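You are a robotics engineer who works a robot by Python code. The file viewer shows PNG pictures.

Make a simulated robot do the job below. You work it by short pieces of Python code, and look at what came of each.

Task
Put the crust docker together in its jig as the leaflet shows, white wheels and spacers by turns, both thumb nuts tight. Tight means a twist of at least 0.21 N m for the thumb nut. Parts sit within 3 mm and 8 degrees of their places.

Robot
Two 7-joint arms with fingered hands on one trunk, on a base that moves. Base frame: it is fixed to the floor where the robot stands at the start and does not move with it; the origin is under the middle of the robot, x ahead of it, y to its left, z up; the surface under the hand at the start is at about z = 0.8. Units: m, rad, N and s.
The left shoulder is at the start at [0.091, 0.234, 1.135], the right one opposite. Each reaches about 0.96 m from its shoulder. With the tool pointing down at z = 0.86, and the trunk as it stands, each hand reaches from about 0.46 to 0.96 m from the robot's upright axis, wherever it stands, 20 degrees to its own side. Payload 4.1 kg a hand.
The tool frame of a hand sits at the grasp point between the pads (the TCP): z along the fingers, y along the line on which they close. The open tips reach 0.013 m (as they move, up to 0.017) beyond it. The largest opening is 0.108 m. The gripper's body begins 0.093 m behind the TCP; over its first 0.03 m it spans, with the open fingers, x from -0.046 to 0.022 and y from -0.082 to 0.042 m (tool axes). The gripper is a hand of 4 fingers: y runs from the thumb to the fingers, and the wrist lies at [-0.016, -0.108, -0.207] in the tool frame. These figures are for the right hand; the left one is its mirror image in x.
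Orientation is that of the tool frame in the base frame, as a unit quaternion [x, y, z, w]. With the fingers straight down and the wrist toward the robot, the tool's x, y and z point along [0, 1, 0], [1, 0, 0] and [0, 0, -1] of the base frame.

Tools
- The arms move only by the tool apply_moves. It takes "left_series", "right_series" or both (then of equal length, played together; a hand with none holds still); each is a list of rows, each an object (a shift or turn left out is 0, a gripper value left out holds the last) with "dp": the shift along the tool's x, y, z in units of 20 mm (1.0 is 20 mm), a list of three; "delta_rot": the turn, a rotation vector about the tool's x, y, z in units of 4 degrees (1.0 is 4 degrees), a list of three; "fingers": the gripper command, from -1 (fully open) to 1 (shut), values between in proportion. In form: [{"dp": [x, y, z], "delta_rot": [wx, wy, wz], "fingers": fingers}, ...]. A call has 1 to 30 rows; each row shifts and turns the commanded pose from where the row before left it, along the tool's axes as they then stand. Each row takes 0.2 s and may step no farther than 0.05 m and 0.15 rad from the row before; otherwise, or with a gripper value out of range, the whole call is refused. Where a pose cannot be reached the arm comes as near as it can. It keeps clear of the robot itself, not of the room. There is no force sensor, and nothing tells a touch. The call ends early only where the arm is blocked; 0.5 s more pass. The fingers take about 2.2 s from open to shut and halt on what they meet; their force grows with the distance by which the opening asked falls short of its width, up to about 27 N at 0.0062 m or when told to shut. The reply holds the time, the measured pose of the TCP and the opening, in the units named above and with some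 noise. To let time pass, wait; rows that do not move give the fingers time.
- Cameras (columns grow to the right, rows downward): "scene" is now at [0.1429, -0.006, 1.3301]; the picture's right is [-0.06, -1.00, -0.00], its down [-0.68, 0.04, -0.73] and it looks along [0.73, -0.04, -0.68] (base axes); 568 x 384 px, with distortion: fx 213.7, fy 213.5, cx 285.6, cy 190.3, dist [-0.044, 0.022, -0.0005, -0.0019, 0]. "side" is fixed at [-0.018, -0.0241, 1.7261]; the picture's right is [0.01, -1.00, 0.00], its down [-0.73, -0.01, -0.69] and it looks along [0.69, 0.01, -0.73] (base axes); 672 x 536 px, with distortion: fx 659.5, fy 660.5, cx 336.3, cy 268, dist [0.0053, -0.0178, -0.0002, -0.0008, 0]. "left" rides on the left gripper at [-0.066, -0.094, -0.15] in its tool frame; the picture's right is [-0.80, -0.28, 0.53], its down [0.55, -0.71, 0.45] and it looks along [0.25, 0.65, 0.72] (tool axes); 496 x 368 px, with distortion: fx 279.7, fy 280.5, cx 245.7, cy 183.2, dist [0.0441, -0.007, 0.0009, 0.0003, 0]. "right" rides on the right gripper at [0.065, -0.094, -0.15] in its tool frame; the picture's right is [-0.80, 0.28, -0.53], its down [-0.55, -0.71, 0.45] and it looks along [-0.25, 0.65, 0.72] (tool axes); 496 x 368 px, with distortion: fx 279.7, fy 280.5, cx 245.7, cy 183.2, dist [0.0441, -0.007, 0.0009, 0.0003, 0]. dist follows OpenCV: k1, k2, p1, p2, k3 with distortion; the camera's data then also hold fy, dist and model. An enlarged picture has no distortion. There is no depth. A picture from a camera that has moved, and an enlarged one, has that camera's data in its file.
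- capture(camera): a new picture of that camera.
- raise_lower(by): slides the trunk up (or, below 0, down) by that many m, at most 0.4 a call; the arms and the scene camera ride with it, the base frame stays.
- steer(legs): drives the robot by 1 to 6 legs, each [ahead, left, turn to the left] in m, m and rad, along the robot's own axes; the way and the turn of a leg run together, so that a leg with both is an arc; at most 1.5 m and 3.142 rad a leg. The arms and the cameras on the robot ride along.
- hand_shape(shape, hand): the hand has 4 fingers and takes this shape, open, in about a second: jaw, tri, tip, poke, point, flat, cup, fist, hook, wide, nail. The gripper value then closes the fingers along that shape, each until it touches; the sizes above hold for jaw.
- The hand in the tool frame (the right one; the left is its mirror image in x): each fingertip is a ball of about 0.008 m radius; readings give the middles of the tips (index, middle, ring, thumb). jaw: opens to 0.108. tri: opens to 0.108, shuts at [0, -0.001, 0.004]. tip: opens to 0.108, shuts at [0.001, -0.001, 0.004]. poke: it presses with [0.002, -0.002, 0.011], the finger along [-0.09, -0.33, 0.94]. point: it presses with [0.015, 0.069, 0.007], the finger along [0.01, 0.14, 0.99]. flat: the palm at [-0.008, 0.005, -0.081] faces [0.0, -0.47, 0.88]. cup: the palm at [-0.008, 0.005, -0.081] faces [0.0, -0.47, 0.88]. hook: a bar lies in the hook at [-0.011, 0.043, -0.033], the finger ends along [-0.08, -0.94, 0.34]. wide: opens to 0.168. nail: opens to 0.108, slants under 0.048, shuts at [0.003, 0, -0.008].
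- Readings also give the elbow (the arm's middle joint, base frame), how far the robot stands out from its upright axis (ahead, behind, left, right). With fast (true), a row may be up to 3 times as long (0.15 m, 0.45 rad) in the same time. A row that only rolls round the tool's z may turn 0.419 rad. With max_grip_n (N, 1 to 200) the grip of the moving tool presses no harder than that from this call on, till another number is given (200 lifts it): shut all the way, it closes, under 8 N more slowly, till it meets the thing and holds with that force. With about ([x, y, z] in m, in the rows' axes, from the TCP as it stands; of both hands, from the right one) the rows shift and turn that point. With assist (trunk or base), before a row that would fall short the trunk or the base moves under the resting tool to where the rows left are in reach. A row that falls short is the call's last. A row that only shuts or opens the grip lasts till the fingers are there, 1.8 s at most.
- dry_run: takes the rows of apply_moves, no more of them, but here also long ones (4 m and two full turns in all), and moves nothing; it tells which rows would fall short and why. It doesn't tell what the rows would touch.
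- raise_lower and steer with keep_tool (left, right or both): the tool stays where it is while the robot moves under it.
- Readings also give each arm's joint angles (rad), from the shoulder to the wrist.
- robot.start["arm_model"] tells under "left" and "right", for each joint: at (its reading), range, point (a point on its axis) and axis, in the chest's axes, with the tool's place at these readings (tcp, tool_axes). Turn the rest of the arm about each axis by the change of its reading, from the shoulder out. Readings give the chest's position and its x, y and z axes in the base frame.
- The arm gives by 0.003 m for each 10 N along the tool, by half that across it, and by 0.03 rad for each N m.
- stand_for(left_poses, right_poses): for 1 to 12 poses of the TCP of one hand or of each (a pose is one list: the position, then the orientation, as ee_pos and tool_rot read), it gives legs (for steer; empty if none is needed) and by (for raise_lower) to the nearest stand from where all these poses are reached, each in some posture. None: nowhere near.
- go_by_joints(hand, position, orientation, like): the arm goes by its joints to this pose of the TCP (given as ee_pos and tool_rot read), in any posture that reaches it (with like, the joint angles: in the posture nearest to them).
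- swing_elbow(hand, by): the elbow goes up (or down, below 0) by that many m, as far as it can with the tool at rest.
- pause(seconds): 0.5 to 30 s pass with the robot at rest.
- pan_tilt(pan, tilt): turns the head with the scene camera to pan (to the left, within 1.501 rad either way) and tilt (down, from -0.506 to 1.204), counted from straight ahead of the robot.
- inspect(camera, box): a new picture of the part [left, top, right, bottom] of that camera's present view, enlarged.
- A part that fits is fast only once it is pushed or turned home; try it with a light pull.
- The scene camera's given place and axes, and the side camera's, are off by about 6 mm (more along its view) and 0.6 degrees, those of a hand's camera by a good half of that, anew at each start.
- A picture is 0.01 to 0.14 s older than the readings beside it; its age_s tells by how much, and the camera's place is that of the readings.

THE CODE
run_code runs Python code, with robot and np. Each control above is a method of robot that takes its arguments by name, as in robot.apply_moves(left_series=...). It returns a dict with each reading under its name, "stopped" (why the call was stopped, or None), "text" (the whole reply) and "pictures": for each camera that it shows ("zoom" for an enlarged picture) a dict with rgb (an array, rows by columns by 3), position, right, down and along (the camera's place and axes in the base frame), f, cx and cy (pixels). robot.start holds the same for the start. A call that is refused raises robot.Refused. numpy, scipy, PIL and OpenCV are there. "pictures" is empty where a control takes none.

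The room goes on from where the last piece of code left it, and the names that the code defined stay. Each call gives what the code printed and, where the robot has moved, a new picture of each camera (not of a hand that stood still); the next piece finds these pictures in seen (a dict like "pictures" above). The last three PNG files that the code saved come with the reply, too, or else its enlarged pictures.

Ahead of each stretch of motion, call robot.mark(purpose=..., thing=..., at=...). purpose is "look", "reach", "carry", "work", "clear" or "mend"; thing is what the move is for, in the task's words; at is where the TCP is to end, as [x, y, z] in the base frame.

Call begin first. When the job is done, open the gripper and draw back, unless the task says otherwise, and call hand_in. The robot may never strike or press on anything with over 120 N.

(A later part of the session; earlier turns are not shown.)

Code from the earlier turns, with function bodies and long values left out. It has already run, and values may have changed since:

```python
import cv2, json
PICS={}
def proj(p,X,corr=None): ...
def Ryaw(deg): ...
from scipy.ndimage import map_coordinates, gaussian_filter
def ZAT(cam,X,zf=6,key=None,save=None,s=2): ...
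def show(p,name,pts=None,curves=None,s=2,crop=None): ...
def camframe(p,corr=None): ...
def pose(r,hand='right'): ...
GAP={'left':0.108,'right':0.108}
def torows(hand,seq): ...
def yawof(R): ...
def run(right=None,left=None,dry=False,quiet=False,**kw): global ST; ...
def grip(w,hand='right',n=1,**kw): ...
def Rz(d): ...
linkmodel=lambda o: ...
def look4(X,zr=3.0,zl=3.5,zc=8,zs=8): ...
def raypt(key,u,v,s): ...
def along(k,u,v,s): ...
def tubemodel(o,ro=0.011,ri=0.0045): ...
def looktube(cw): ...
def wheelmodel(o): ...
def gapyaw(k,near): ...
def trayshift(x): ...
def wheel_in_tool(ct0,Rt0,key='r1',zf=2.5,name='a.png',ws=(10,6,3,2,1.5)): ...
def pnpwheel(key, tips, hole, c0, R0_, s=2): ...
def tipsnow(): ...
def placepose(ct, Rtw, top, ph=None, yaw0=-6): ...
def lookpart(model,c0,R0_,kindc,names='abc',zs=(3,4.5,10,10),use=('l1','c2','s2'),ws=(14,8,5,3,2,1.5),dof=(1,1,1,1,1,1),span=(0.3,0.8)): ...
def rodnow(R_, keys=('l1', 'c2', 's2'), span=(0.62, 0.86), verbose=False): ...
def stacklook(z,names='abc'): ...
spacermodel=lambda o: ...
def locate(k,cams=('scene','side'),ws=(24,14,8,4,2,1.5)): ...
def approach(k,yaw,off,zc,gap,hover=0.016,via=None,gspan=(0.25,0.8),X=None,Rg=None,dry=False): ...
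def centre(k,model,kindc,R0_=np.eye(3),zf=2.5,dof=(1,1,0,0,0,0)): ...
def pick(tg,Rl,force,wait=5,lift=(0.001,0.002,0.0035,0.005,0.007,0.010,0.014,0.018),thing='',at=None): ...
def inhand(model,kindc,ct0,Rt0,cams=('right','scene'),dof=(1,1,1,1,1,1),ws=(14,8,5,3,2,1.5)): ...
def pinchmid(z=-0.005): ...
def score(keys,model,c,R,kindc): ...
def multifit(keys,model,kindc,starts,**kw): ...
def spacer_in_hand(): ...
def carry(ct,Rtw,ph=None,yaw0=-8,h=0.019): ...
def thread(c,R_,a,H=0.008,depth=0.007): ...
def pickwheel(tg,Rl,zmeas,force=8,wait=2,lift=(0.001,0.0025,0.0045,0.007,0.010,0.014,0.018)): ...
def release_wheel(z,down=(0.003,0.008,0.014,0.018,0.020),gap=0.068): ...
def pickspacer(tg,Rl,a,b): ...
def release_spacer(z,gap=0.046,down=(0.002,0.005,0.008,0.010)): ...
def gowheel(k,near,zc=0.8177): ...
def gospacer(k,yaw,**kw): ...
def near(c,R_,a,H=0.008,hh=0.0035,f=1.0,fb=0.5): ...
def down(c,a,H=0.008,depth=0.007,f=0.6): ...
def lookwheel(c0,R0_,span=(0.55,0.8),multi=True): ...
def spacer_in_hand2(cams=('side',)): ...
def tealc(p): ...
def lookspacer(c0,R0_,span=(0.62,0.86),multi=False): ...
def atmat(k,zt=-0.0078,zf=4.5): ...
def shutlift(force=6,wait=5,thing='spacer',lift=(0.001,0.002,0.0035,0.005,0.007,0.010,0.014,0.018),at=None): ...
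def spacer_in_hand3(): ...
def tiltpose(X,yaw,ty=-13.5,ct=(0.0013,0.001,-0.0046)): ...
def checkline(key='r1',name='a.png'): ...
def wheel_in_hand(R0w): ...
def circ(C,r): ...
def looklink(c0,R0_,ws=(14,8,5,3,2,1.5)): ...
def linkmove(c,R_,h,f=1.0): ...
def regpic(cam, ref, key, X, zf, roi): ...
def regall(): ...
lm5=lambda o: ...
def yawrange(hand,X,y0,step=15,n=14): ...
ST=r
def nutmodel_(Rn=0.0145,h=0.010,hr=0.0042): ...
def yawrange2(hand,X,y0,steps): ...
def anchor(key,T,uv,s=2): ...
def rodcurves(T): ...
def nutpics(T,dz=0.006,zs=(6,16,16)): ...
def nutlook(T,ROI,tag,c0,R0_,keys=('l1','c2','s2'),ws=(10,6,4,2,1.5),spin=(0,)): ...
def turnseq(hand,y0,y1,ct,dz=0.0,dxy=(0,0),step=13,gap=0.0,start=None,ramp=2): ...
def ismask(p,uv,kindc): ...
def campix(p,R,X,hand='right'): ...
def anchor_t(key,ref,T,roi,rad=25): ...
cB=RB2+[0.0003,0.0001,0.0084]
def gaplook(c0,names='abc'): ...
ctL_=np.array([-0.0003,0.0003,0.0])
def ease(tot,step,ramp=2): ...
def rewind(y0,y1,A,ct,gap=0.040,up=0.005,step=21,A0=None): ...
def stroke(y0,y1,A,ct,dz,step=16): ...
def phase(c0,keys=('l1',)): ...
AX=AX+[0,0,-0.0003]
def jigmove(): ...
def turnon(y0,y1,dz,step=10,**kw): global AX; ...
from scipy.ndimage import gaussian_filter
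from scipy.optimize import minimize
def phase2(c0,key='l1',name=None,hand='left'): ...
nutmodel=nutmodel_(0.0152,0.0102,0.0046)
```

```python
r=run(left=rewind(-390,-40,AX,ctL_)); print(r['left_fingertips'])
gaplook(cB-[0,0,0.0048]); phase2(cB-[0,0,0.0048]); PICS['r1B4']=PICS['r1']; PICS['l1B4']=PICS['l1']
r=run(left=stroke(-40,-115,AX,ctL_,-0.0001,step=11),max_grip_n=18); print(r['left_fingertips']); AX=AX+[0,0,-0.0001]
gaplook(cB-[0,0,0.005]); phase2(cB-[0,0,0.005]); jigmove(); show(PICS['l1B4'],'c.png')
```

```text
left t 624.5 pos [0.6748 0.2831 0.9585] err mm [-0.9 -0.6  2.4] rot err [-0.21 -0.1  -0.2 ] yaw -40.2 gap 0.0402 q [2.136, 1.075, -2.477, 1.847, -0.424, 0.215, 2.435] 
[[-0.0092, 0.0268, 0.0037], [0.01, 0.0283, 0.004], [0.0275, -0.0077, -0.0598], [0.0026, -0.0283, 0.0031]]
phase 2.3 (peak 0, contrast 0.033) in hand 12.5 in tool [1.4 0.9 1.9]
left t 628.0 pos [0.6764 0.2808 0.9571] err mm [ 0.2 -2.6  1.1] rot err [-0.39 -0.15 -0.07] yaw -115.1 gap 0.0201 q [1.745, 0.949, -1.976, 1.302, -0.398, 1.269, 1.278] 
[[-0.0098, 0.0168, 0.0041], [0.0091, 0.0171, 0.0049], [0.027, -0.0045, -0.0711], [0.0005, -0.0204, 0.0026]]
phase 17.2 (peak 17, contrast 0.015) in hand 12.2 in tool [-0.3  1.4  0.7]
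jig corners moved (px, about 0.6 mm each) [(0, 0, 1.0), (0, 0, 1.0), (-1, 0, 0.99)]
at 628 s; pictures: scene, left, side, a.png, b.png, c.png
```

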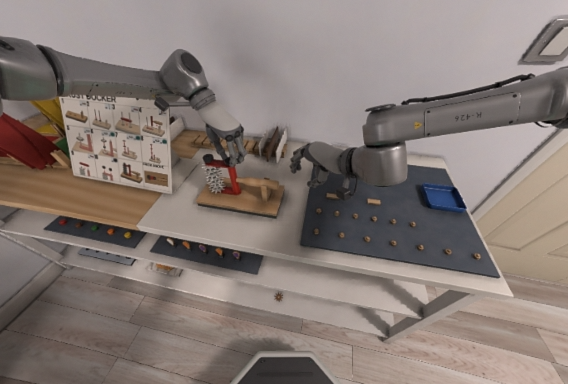

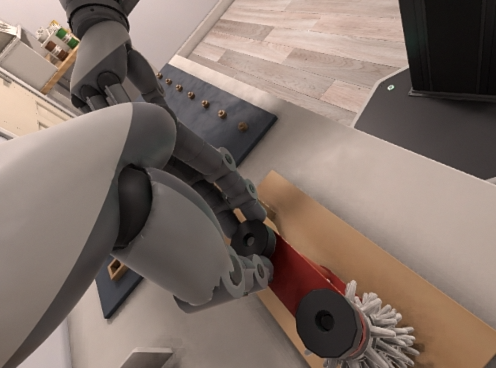

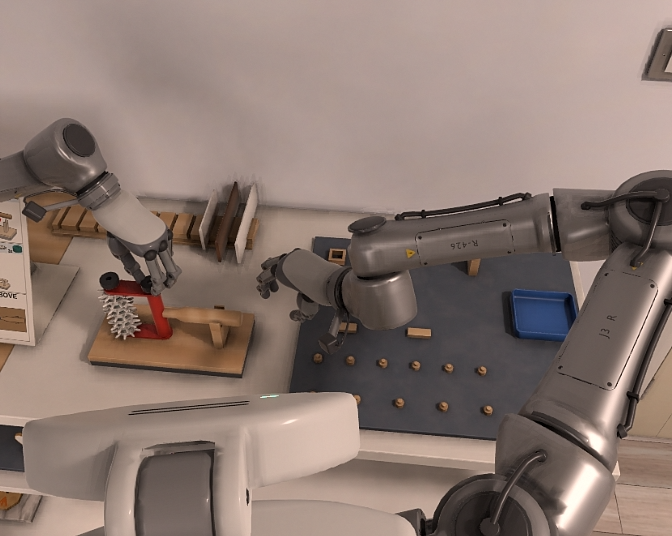

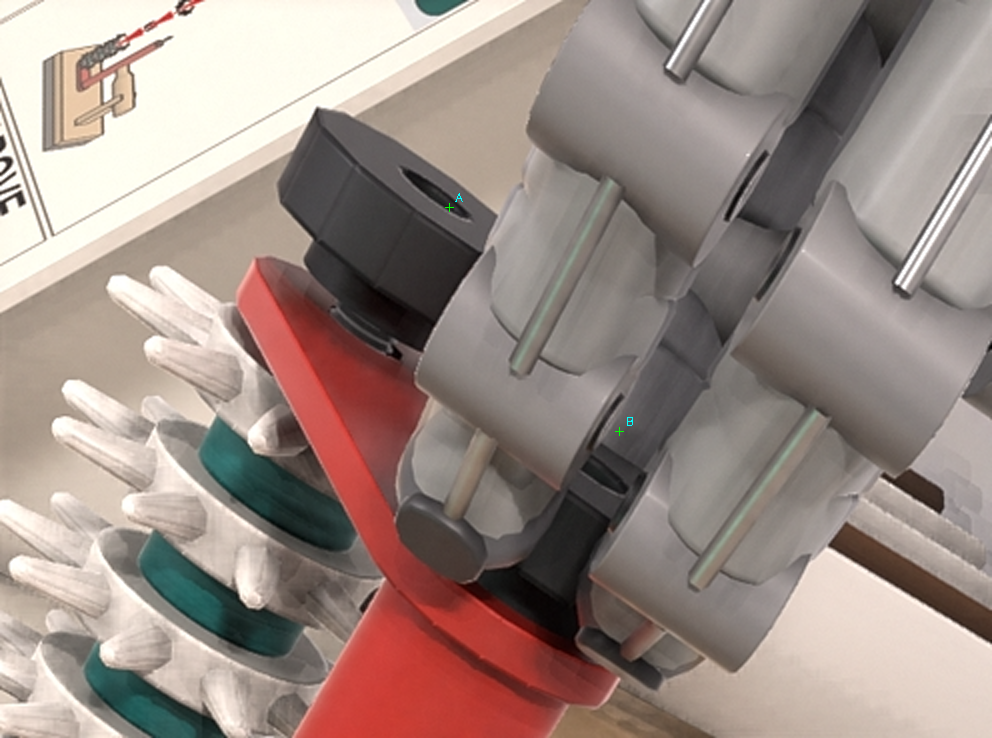

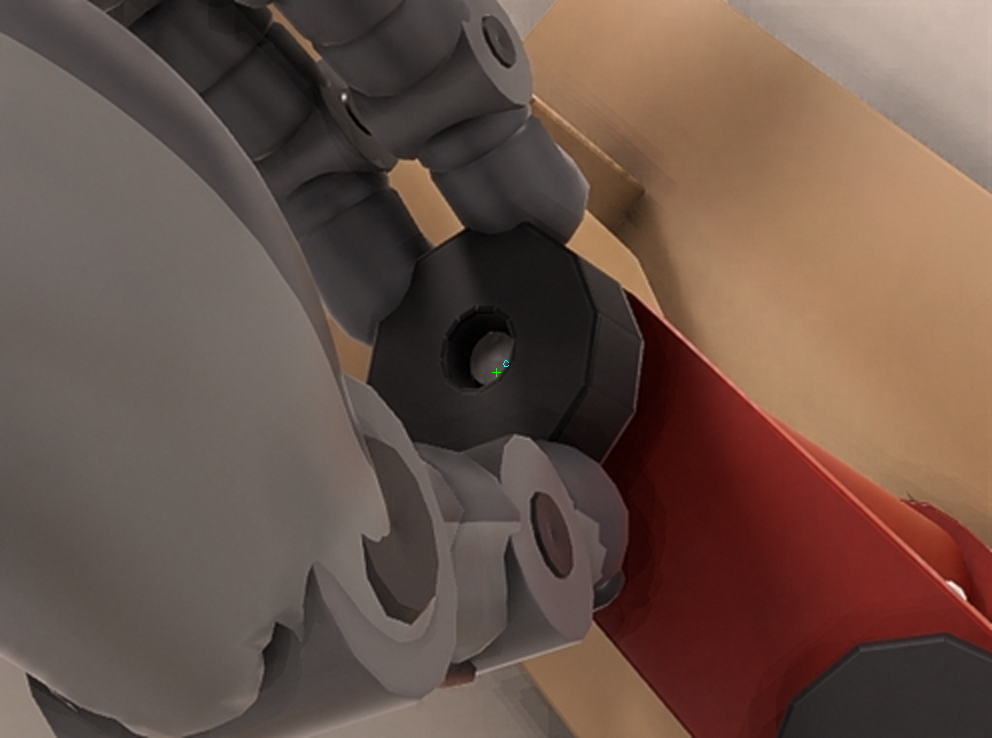

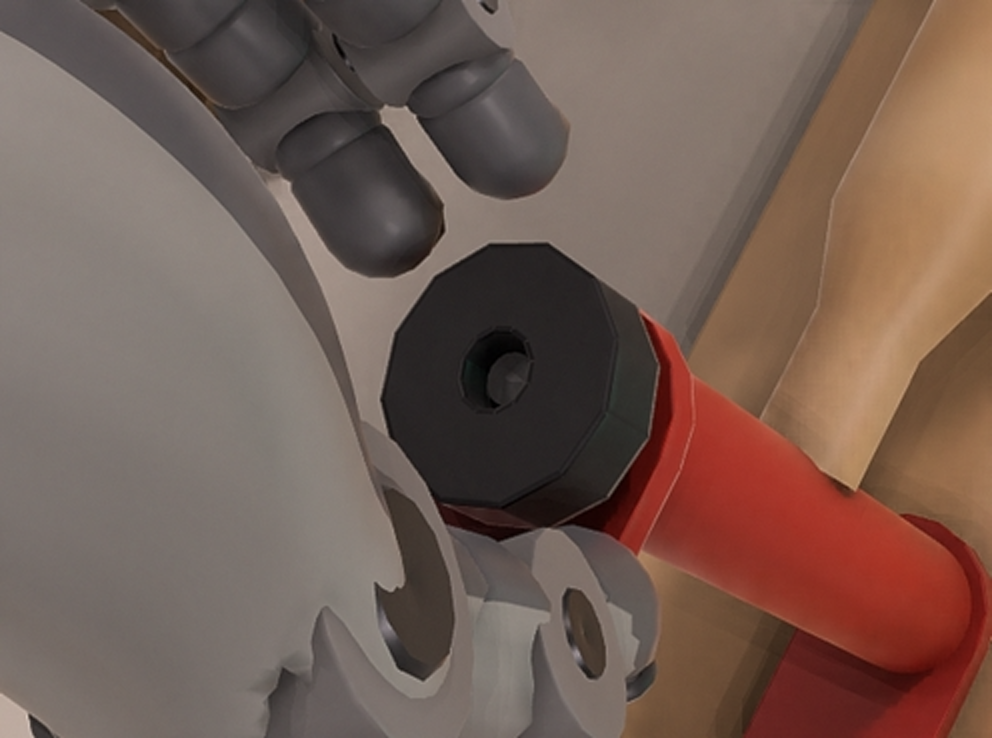

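```python
turnon(-115,-220,-0.0001,step=11)
gaplook(cB-[0,0,0.0053]); phase2(cB-[0,0,0.0053]); jigmove()
```

```text
left t 630.9 pos [0.675  0.282  0.9579] err mm [-0.8 -0.9  2. ] rot err [0.1  0.05 0.16] yaw 140.2 gap 0.0212 q [1.871, 0.618, -1.979, 1.122, -1.035, 1.874, -0.15] 
[[-0.0085, 0.0175, 0.0046], [0.0091, 0.0171, 0.0049], [0.027, -0.0045, -0.0711], [0.0005, -0.0204, 0.0026]]
phase 3.8 (peak 4, contrast 0.019) in hand 13.7 in tool [0.1 1.7 1.8]
jig corners moved (px, about 0.6 mm each) [(0, 0, 1.0), (0, 0, 1.0), (0, 0, 0.99)]
at 631 s; pictures: scene, left, side, a.png, b.png, c.png
```

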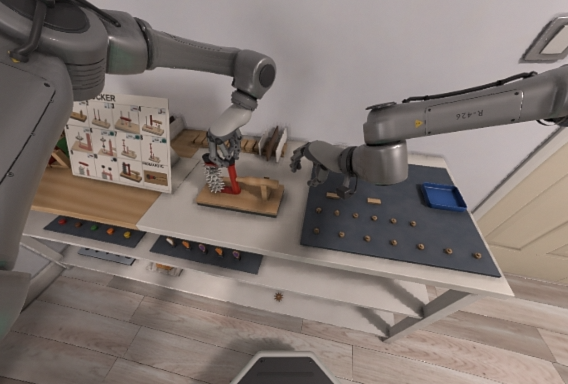

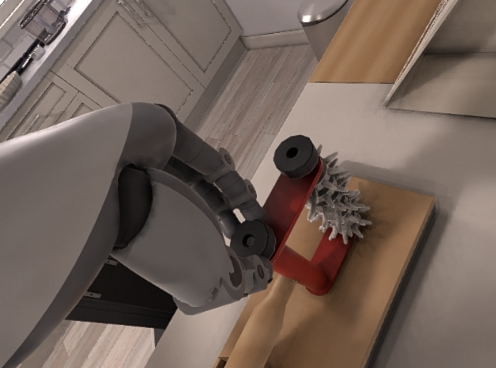

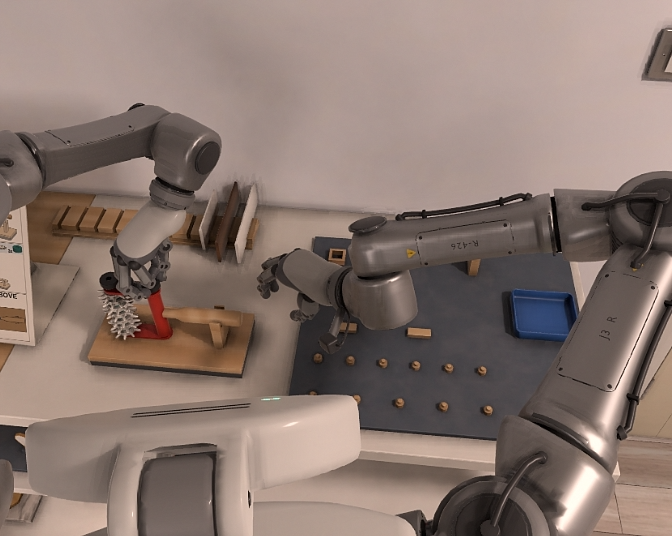

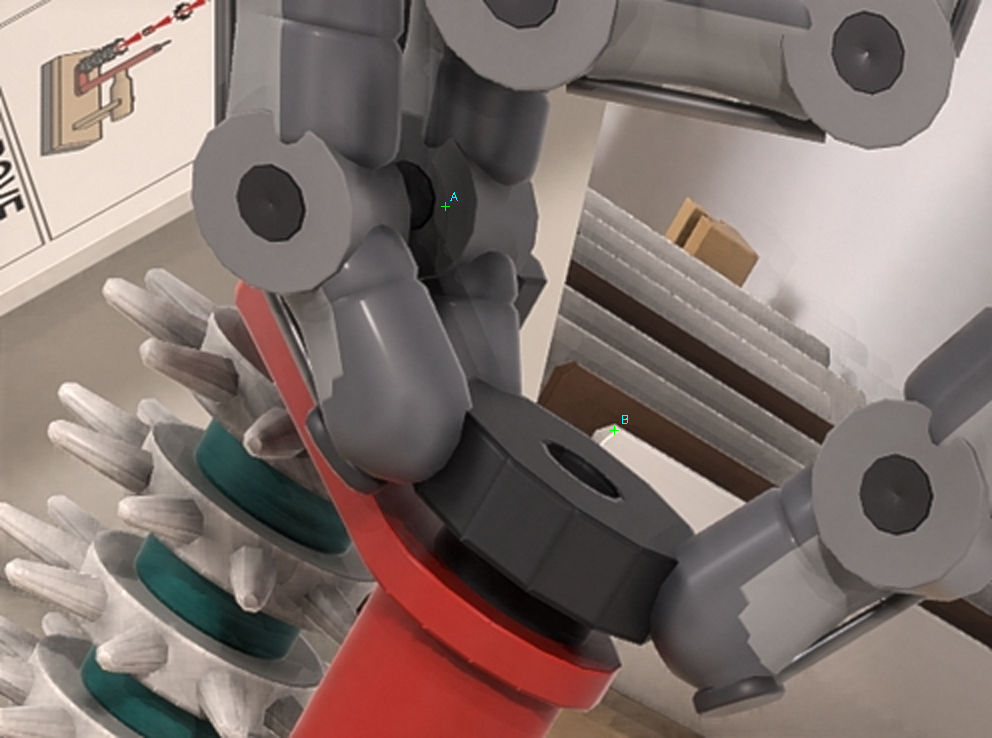

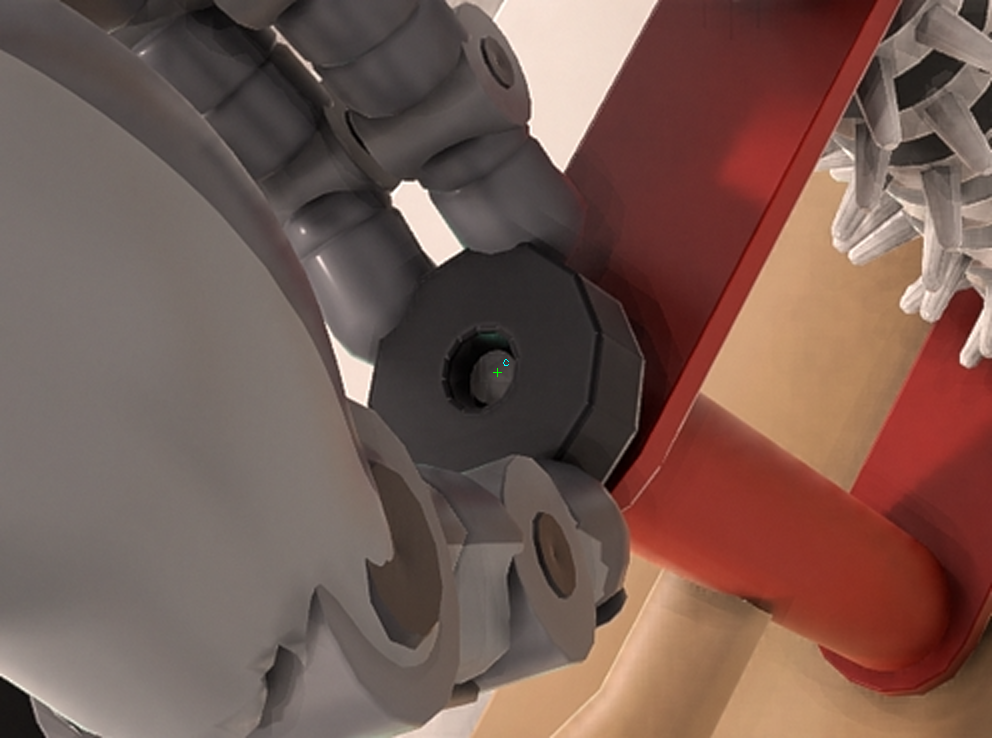

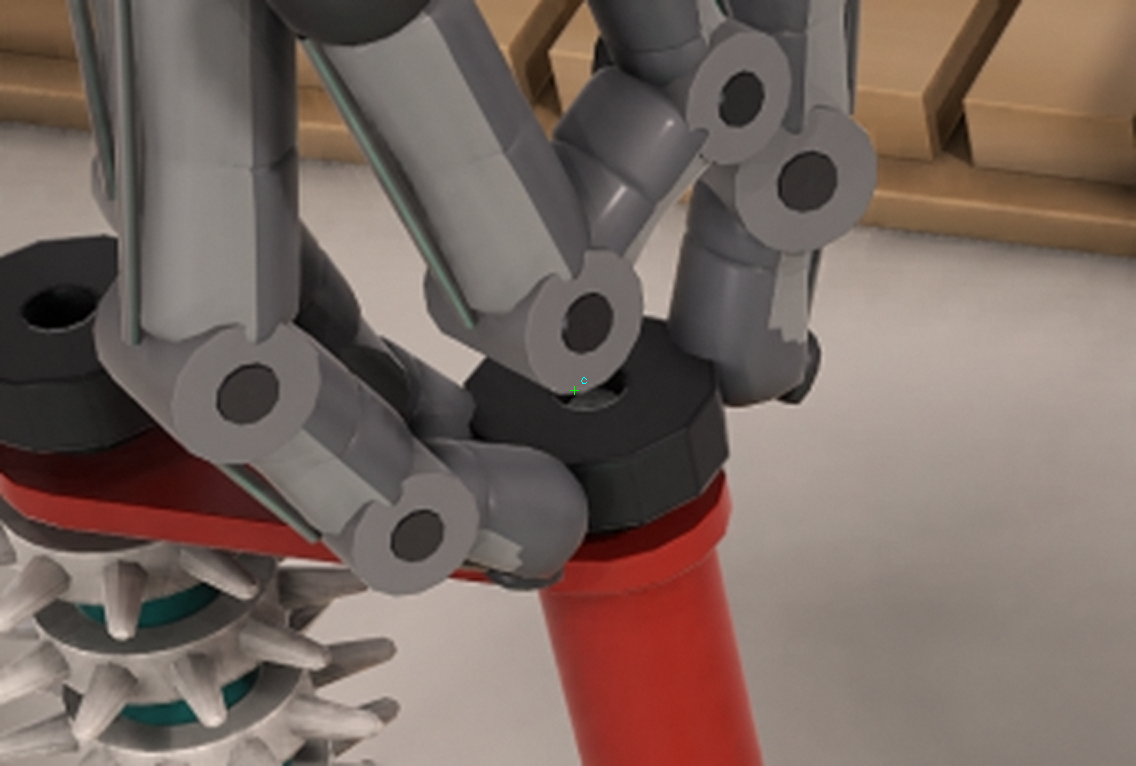

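```python
turnon(-220,-385,-0.0001,step=14,max_grip_n=10)
gaplook(cB-[0,0,0.0055]); phase2(cB-[0,0,0.0055]); jigmove()
```

```text
left t 634.2 pos [0.6748 0.2839 0.9565] err mm [-0.8  0.2  0.7] rot err [0.  0.  0.5] yaw -24.5 gap 0.0211 q [1.854, 1.185, -1.874, 1.808, -1.525, 0.613, -2.653] 
[[-0.0092, 0.0172, 0.0048], [0.0089, 0.017, 0.0039], [0.027, -0.0045, -0.0711], [0.0015, -0.0211, 0.0031]]
phase 29.6 (peak 26, contrast 0.007) in hand 24.1 in tool [1.2 2.1 0.6]
jig corners moved (px, about 0.6 mm each) [(0, 0, 1.0), (0, 0, 1.0), (-1, 0, 0.96)]
at 634 s; pictures: scene, left, side, a.png, b.png, c.png
```

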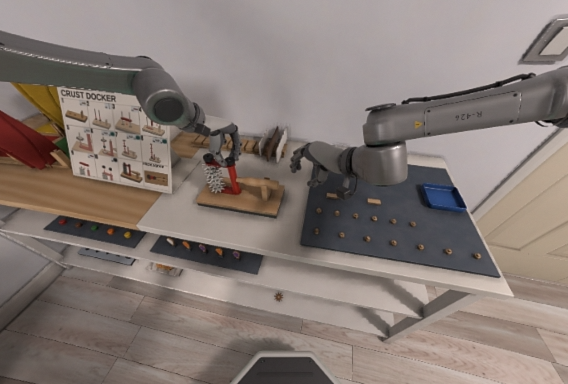

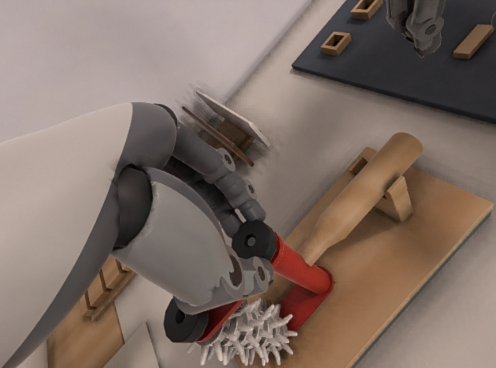

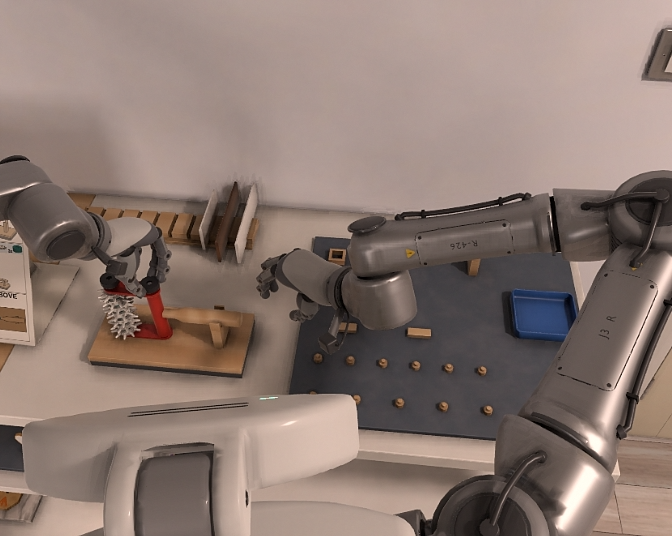

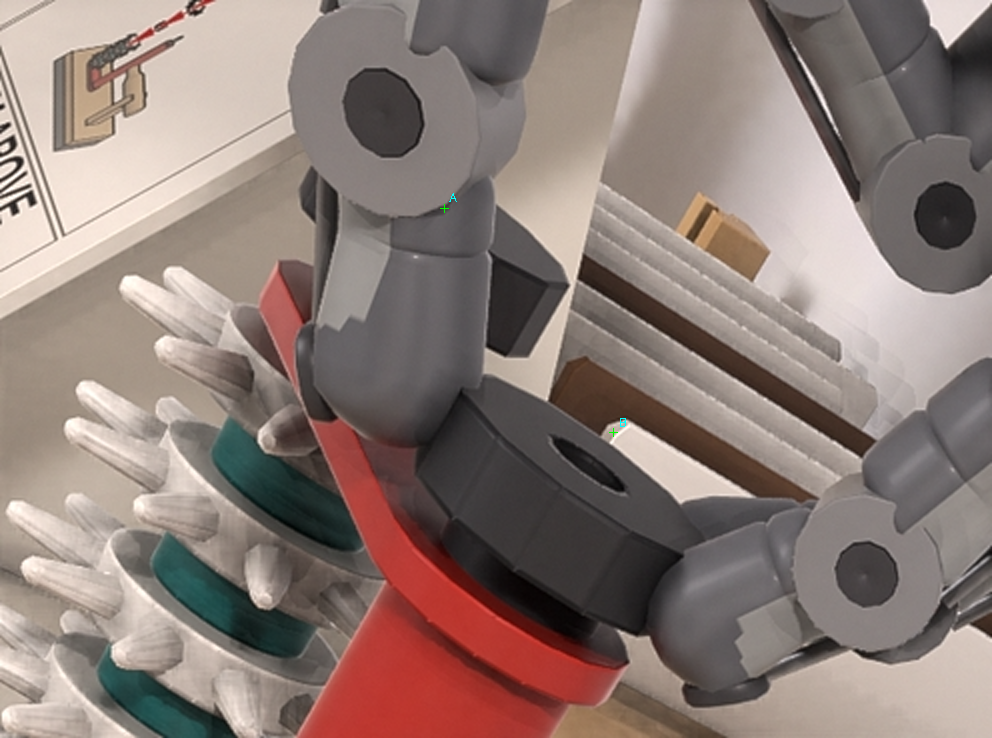

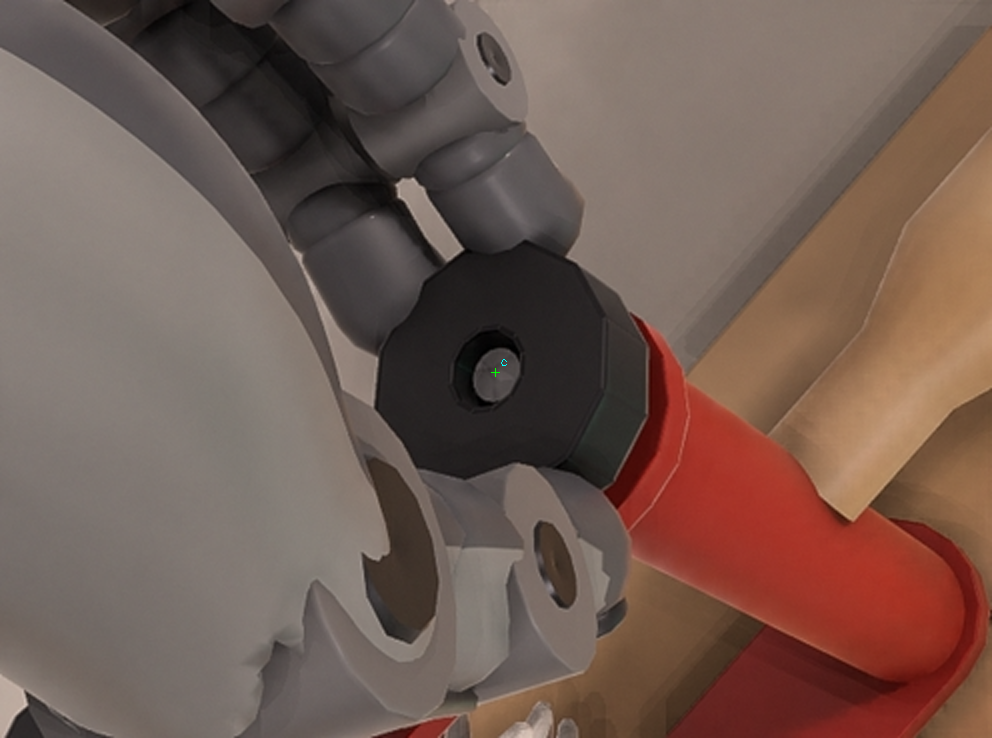

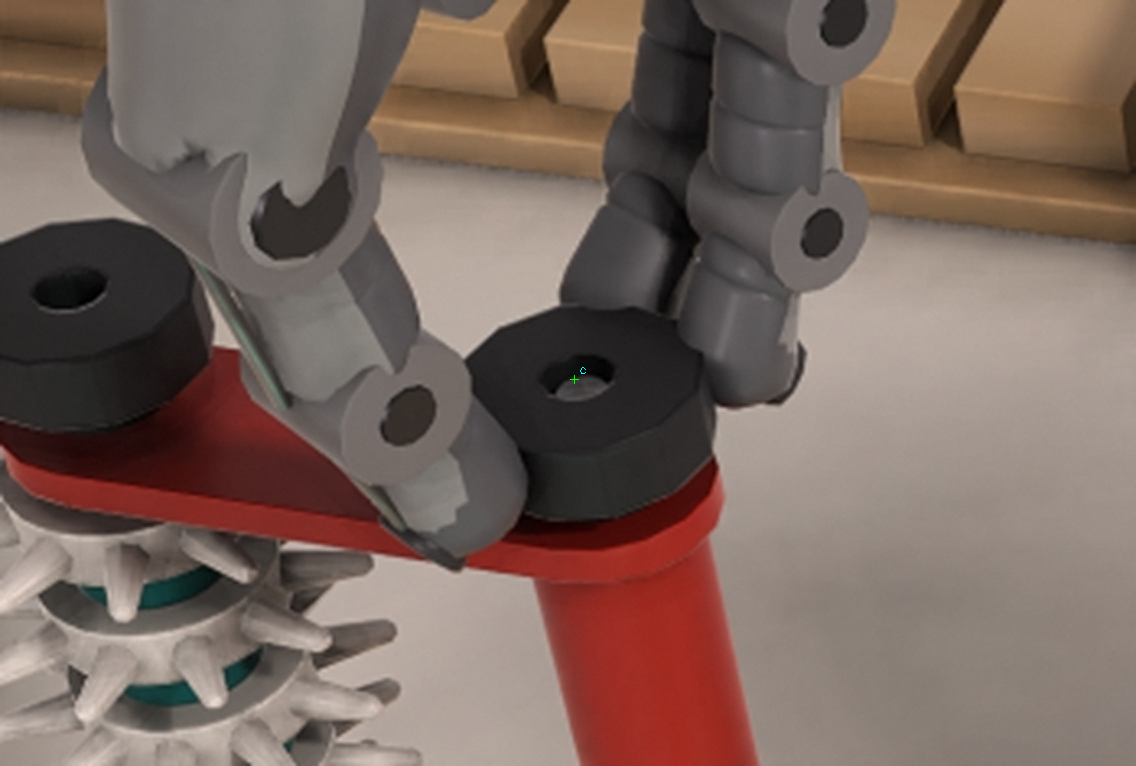

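```python
PICS['r1B5']=PICS['r1']
d=robot.dry_run(left_series=torows('left',stroke(-385,-398,AX,ctL_,0,step=4)[1:])); print(d['text'][:120])
r=grip(0.0,'left',n=1,max_grip_n=20)
turnon(-385,-398,0.0,step=4)
gaplook(cB-[0,0,0.0055]); phase2(cB-[0,0,0.0055]); jigmove()
```

```text
every row is in reach
left fingertips at the last pose, as now bent (base frame): [[0.683, 0.266, 0.952], [0.694, 0.28, 
left t 634.9 pos [0.6748 0.284  0.9563] err mm [-0.8  0.3  0.5] rot err [-0.19 -0.12  0.5 ] yaw -24.5 gap 0.0203 q [1.854, 1.185, -1.874, 1.808, -1.527, 0.613, -2.651] 
[[-0.0092, 0.0172, 0.0048], [0.0097, 0.0175, 0.0043], [0.027, -0.0045, -0.0711], [0.0011, -0.0188, 0.0027]]
left t 638.2 pos [0.6734 0.2839 0.9568] err mm [-2.3  0.2  1. ] rot err [ 0.1  -0.46  2.  ] yaw -36.0 gap 0.0194 q [1.44, 1.206, -1.333, 1.766, -1.522, 0.843, -2.998] 
[[-0.0098, 0.0175, 0.0042], [0.0094, 0.0142, 0.0031], [0.027, -0.0045, -0.0711], [0.0011, -0.0188, 0.0027]]
phase 24.3 (peak 25, contrast 0.021) in hand 0.3 in tool [-1.8 -0.1  0.9]
jig corners moved (px, about 0.6 mm each) [(0, 0, 1.0), (0, 0, 1.0), (-2, 0, 0.98)]
at 638 s; pictures: scene, left, side, a.png, b.png, c.png
```

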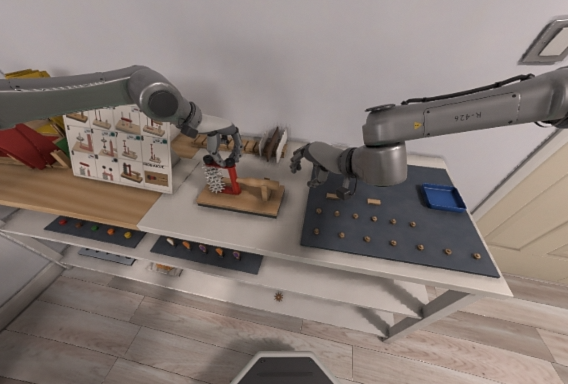

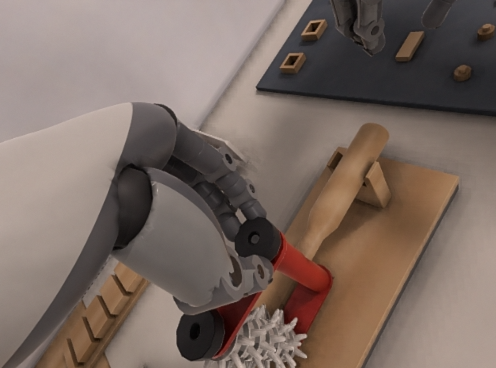

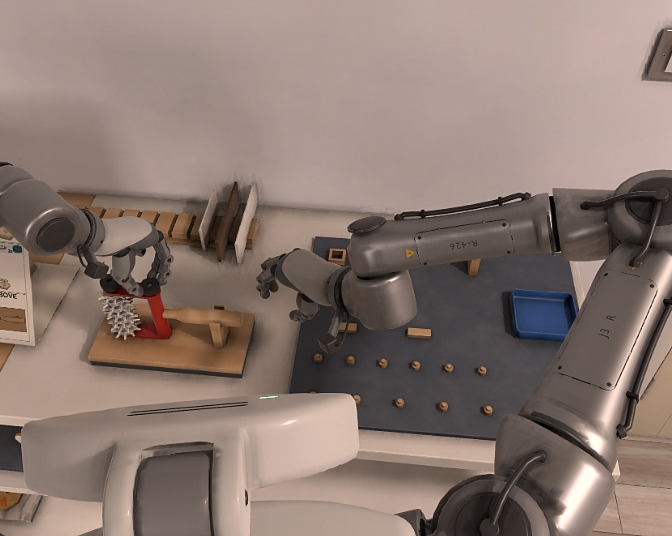

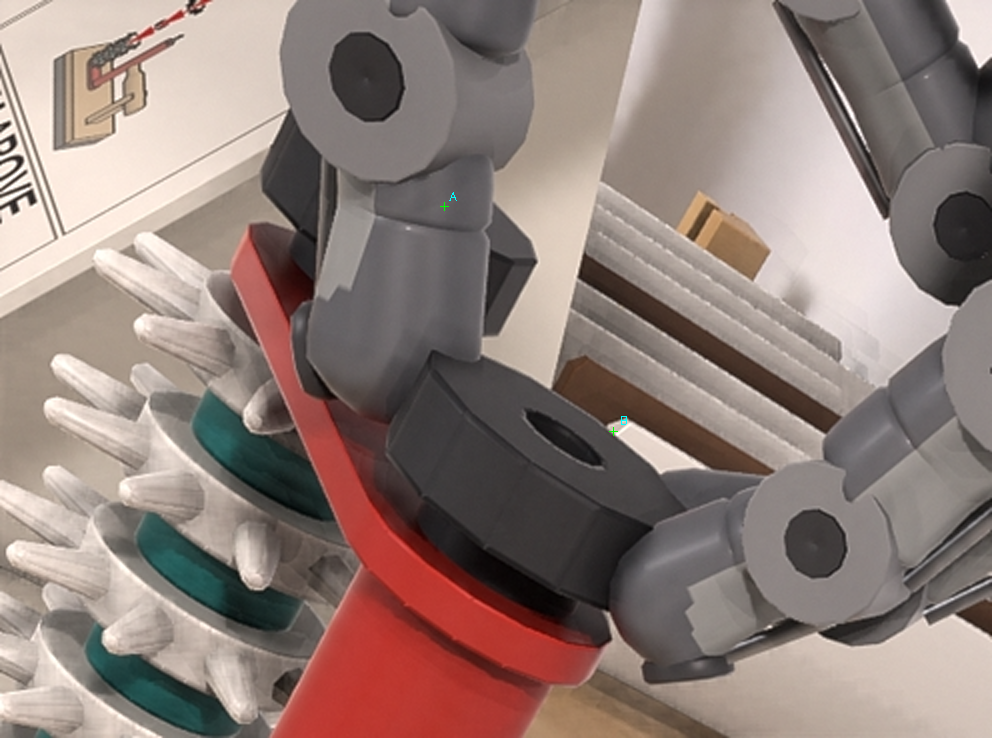

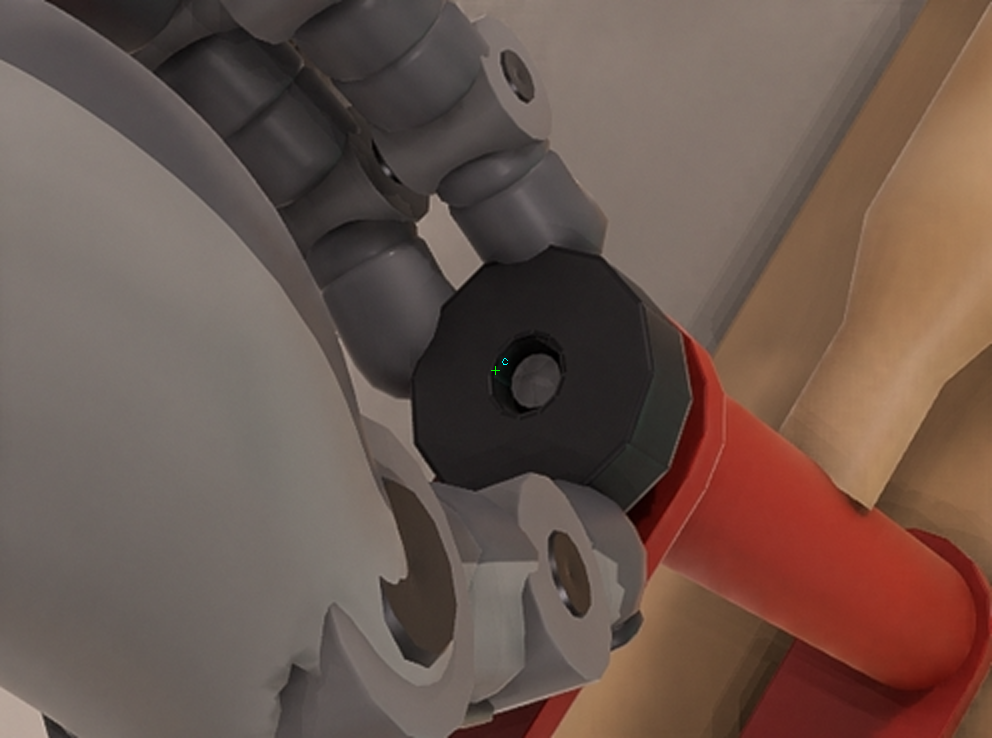

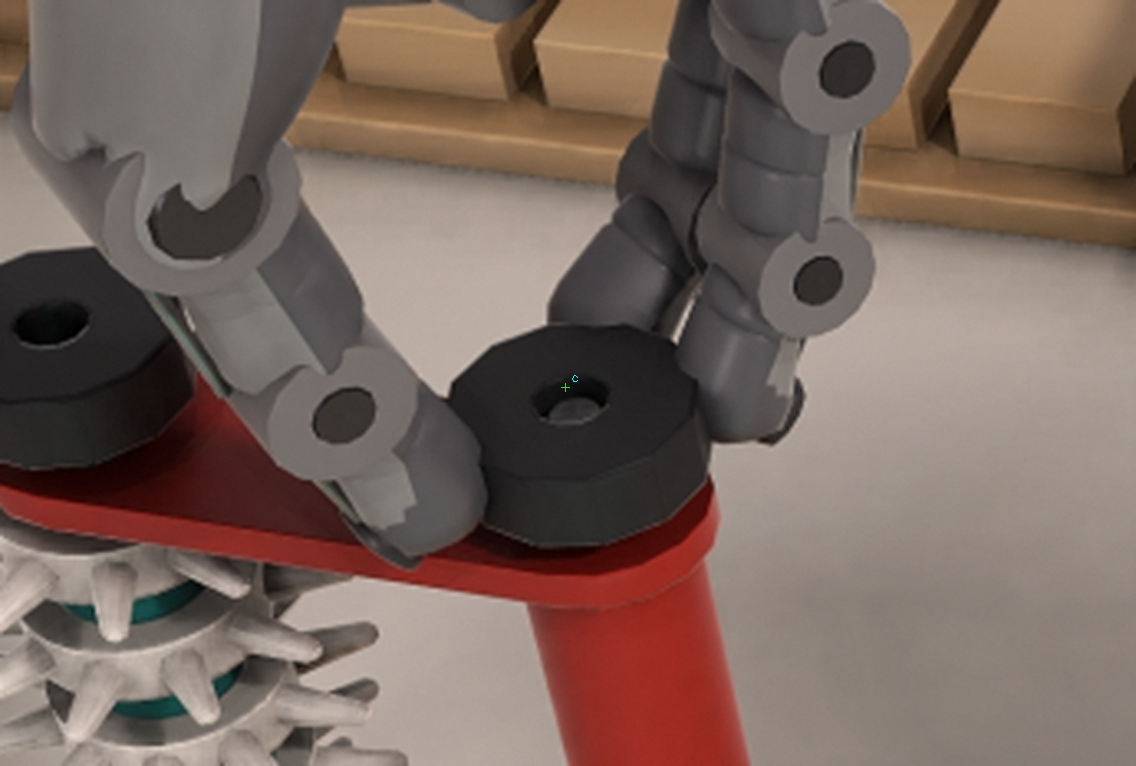

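```python
r=run(left=rewind(-398,-190,AX,ctL_)); print(r['left_fingertips'])
gaplook(cB-[0,0,0.0055]); phase2(cB-[0,0,0.0055]); jigmove(); PICS['r1B6']=PICS['r1']
```

```text
left t 642.6 pos [0.6751 0.2817 0.9596] err mm [-0.9 -1.2  3.8] rot err [0.09 0.07 0.34] yaw 170.3 gap 0.0405 q [1.82, 0.641, -2.012, 1.019, -0.77, 1.866, 0.237] 
[[-0.0089, 0.0271, 0.0049], [0.0088, 0.028, 0.0046], [0.0262, -0.0084, -0.0593], [0.002, -0.0275, 0.003]]
phase 25.7 (peak 27, contrast 0.019) in hand 5.4 in tool [-0.7  3.3  3.7]
jig corners moved (px, about 0.6 mm each) [(0, 0, 1.0), (0, 0, 1.0), (0, 0, 0.98)]
at 643 s; pictures: scene, left, side, a.png, b.png, c.png
```

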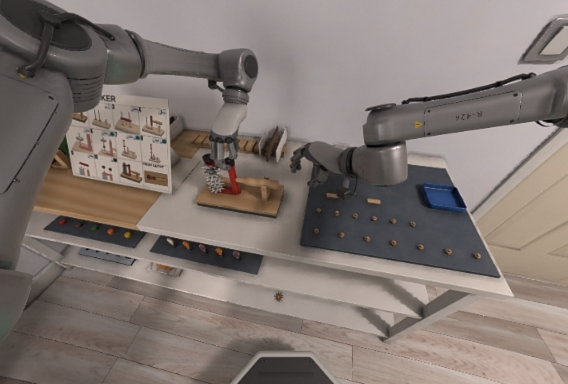

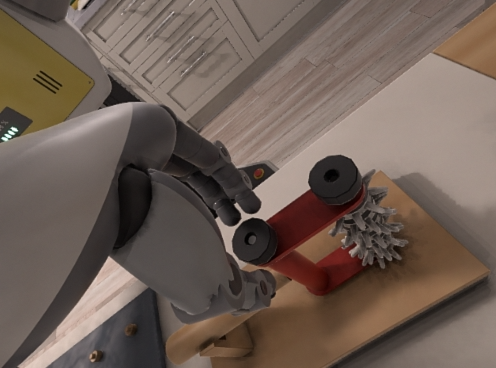

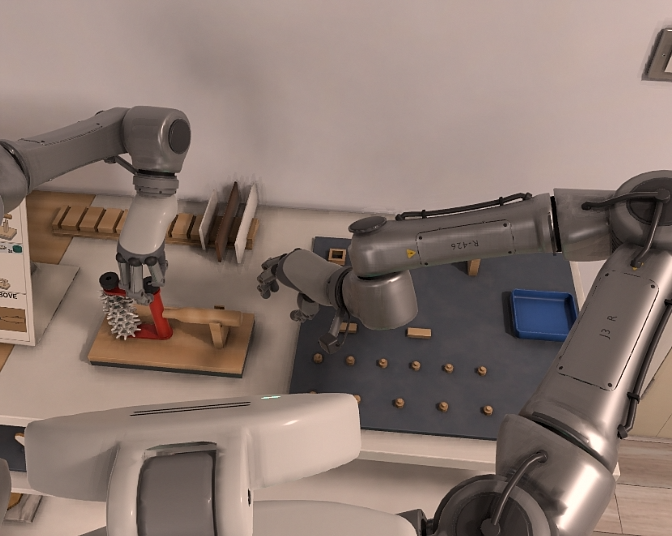

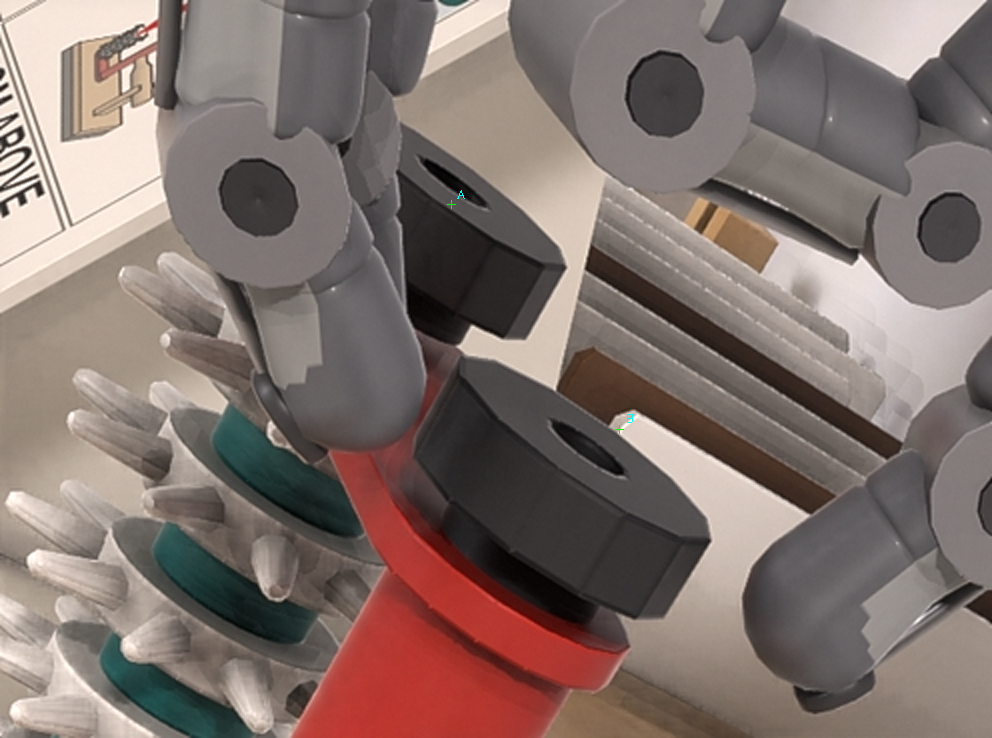

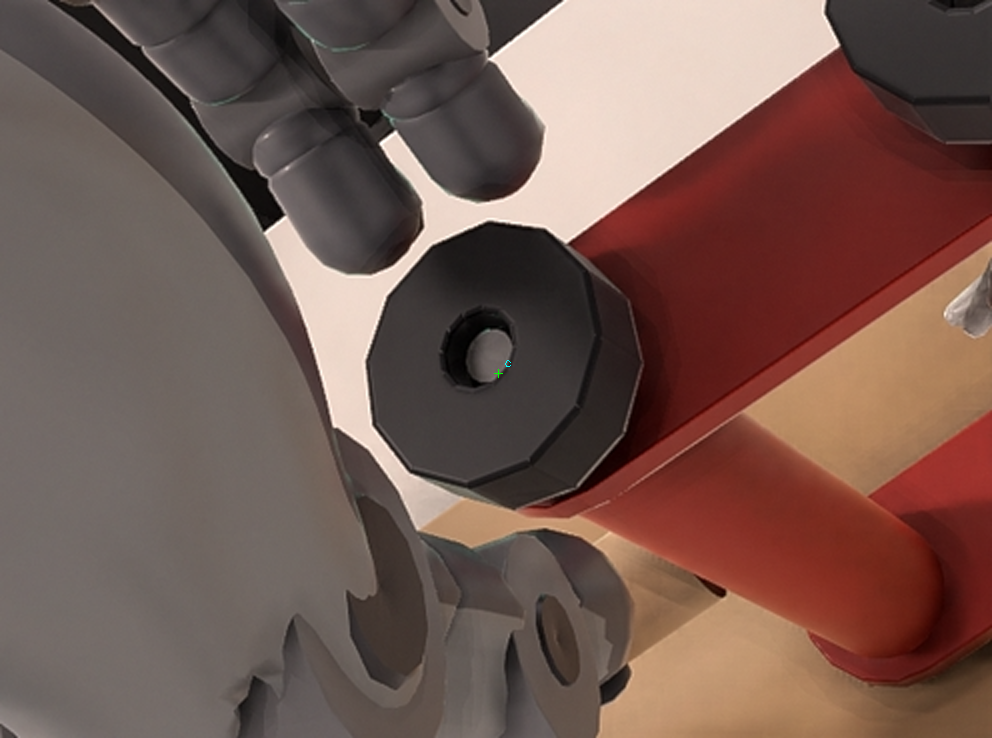

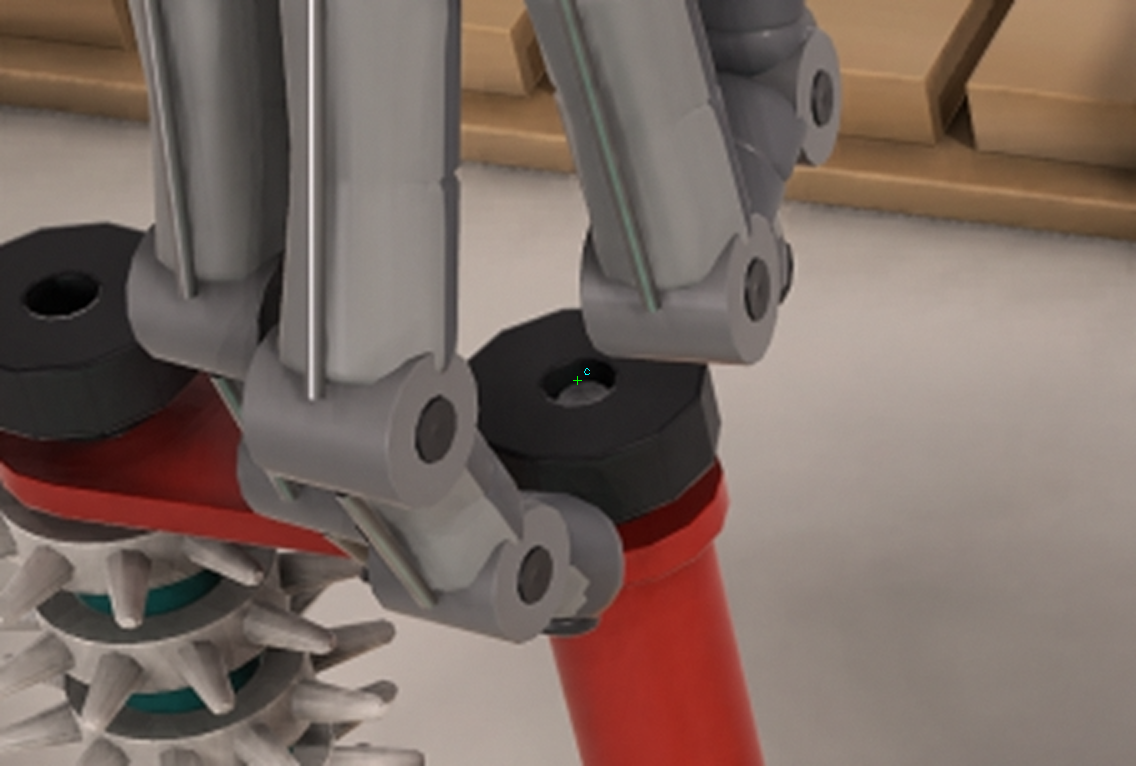

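```python
AX=AX+Ryaw(-190)@np.array([0,0.0008,0.0010])
R=Ryaw(-190); r=run(left=[(AX-R@ctL_,R,GAP['left'])]+stroke(-190,-235,AX,ctL_,0.0,step=6),max_grip_n=20); print(r['left_fingertips'])
gaplook(cB-[0,0,0.0055]); phase2(cB-[0,0,0.0055]); jigmove(); PICS['r1B7']=PICS['r1']
```

```text
left t 646.3 pos [0.6737 0.2825 0.9564] err mm [-1.2 -0.5  1.6] rot err [0.18 0.18 0.17] yaw 125.2 gap 0.0097 q [1.911, 0.627, -1.986, 1.223, -1.148, 1.813, -0.326] 
[[-0.0082, 0.0084, 0.0022], [0.0112, 0.0021, -0.0016], [0.0271, -0.0037, -0.0705], [-0.003, 0.0022, -0.0031]]
phase 24.1 (peak 26, contrast 0.008) in hand 19.0 in tool [-6.6  0.5  0.5]
jig corners moved (px, about 0.6 mm each) [(6, -12, 0.98), (0, 0, 0.99), (0, 0, 0.99)]
at 653 s; pictures: scene, left, side, a.png, b.png, c.png
```

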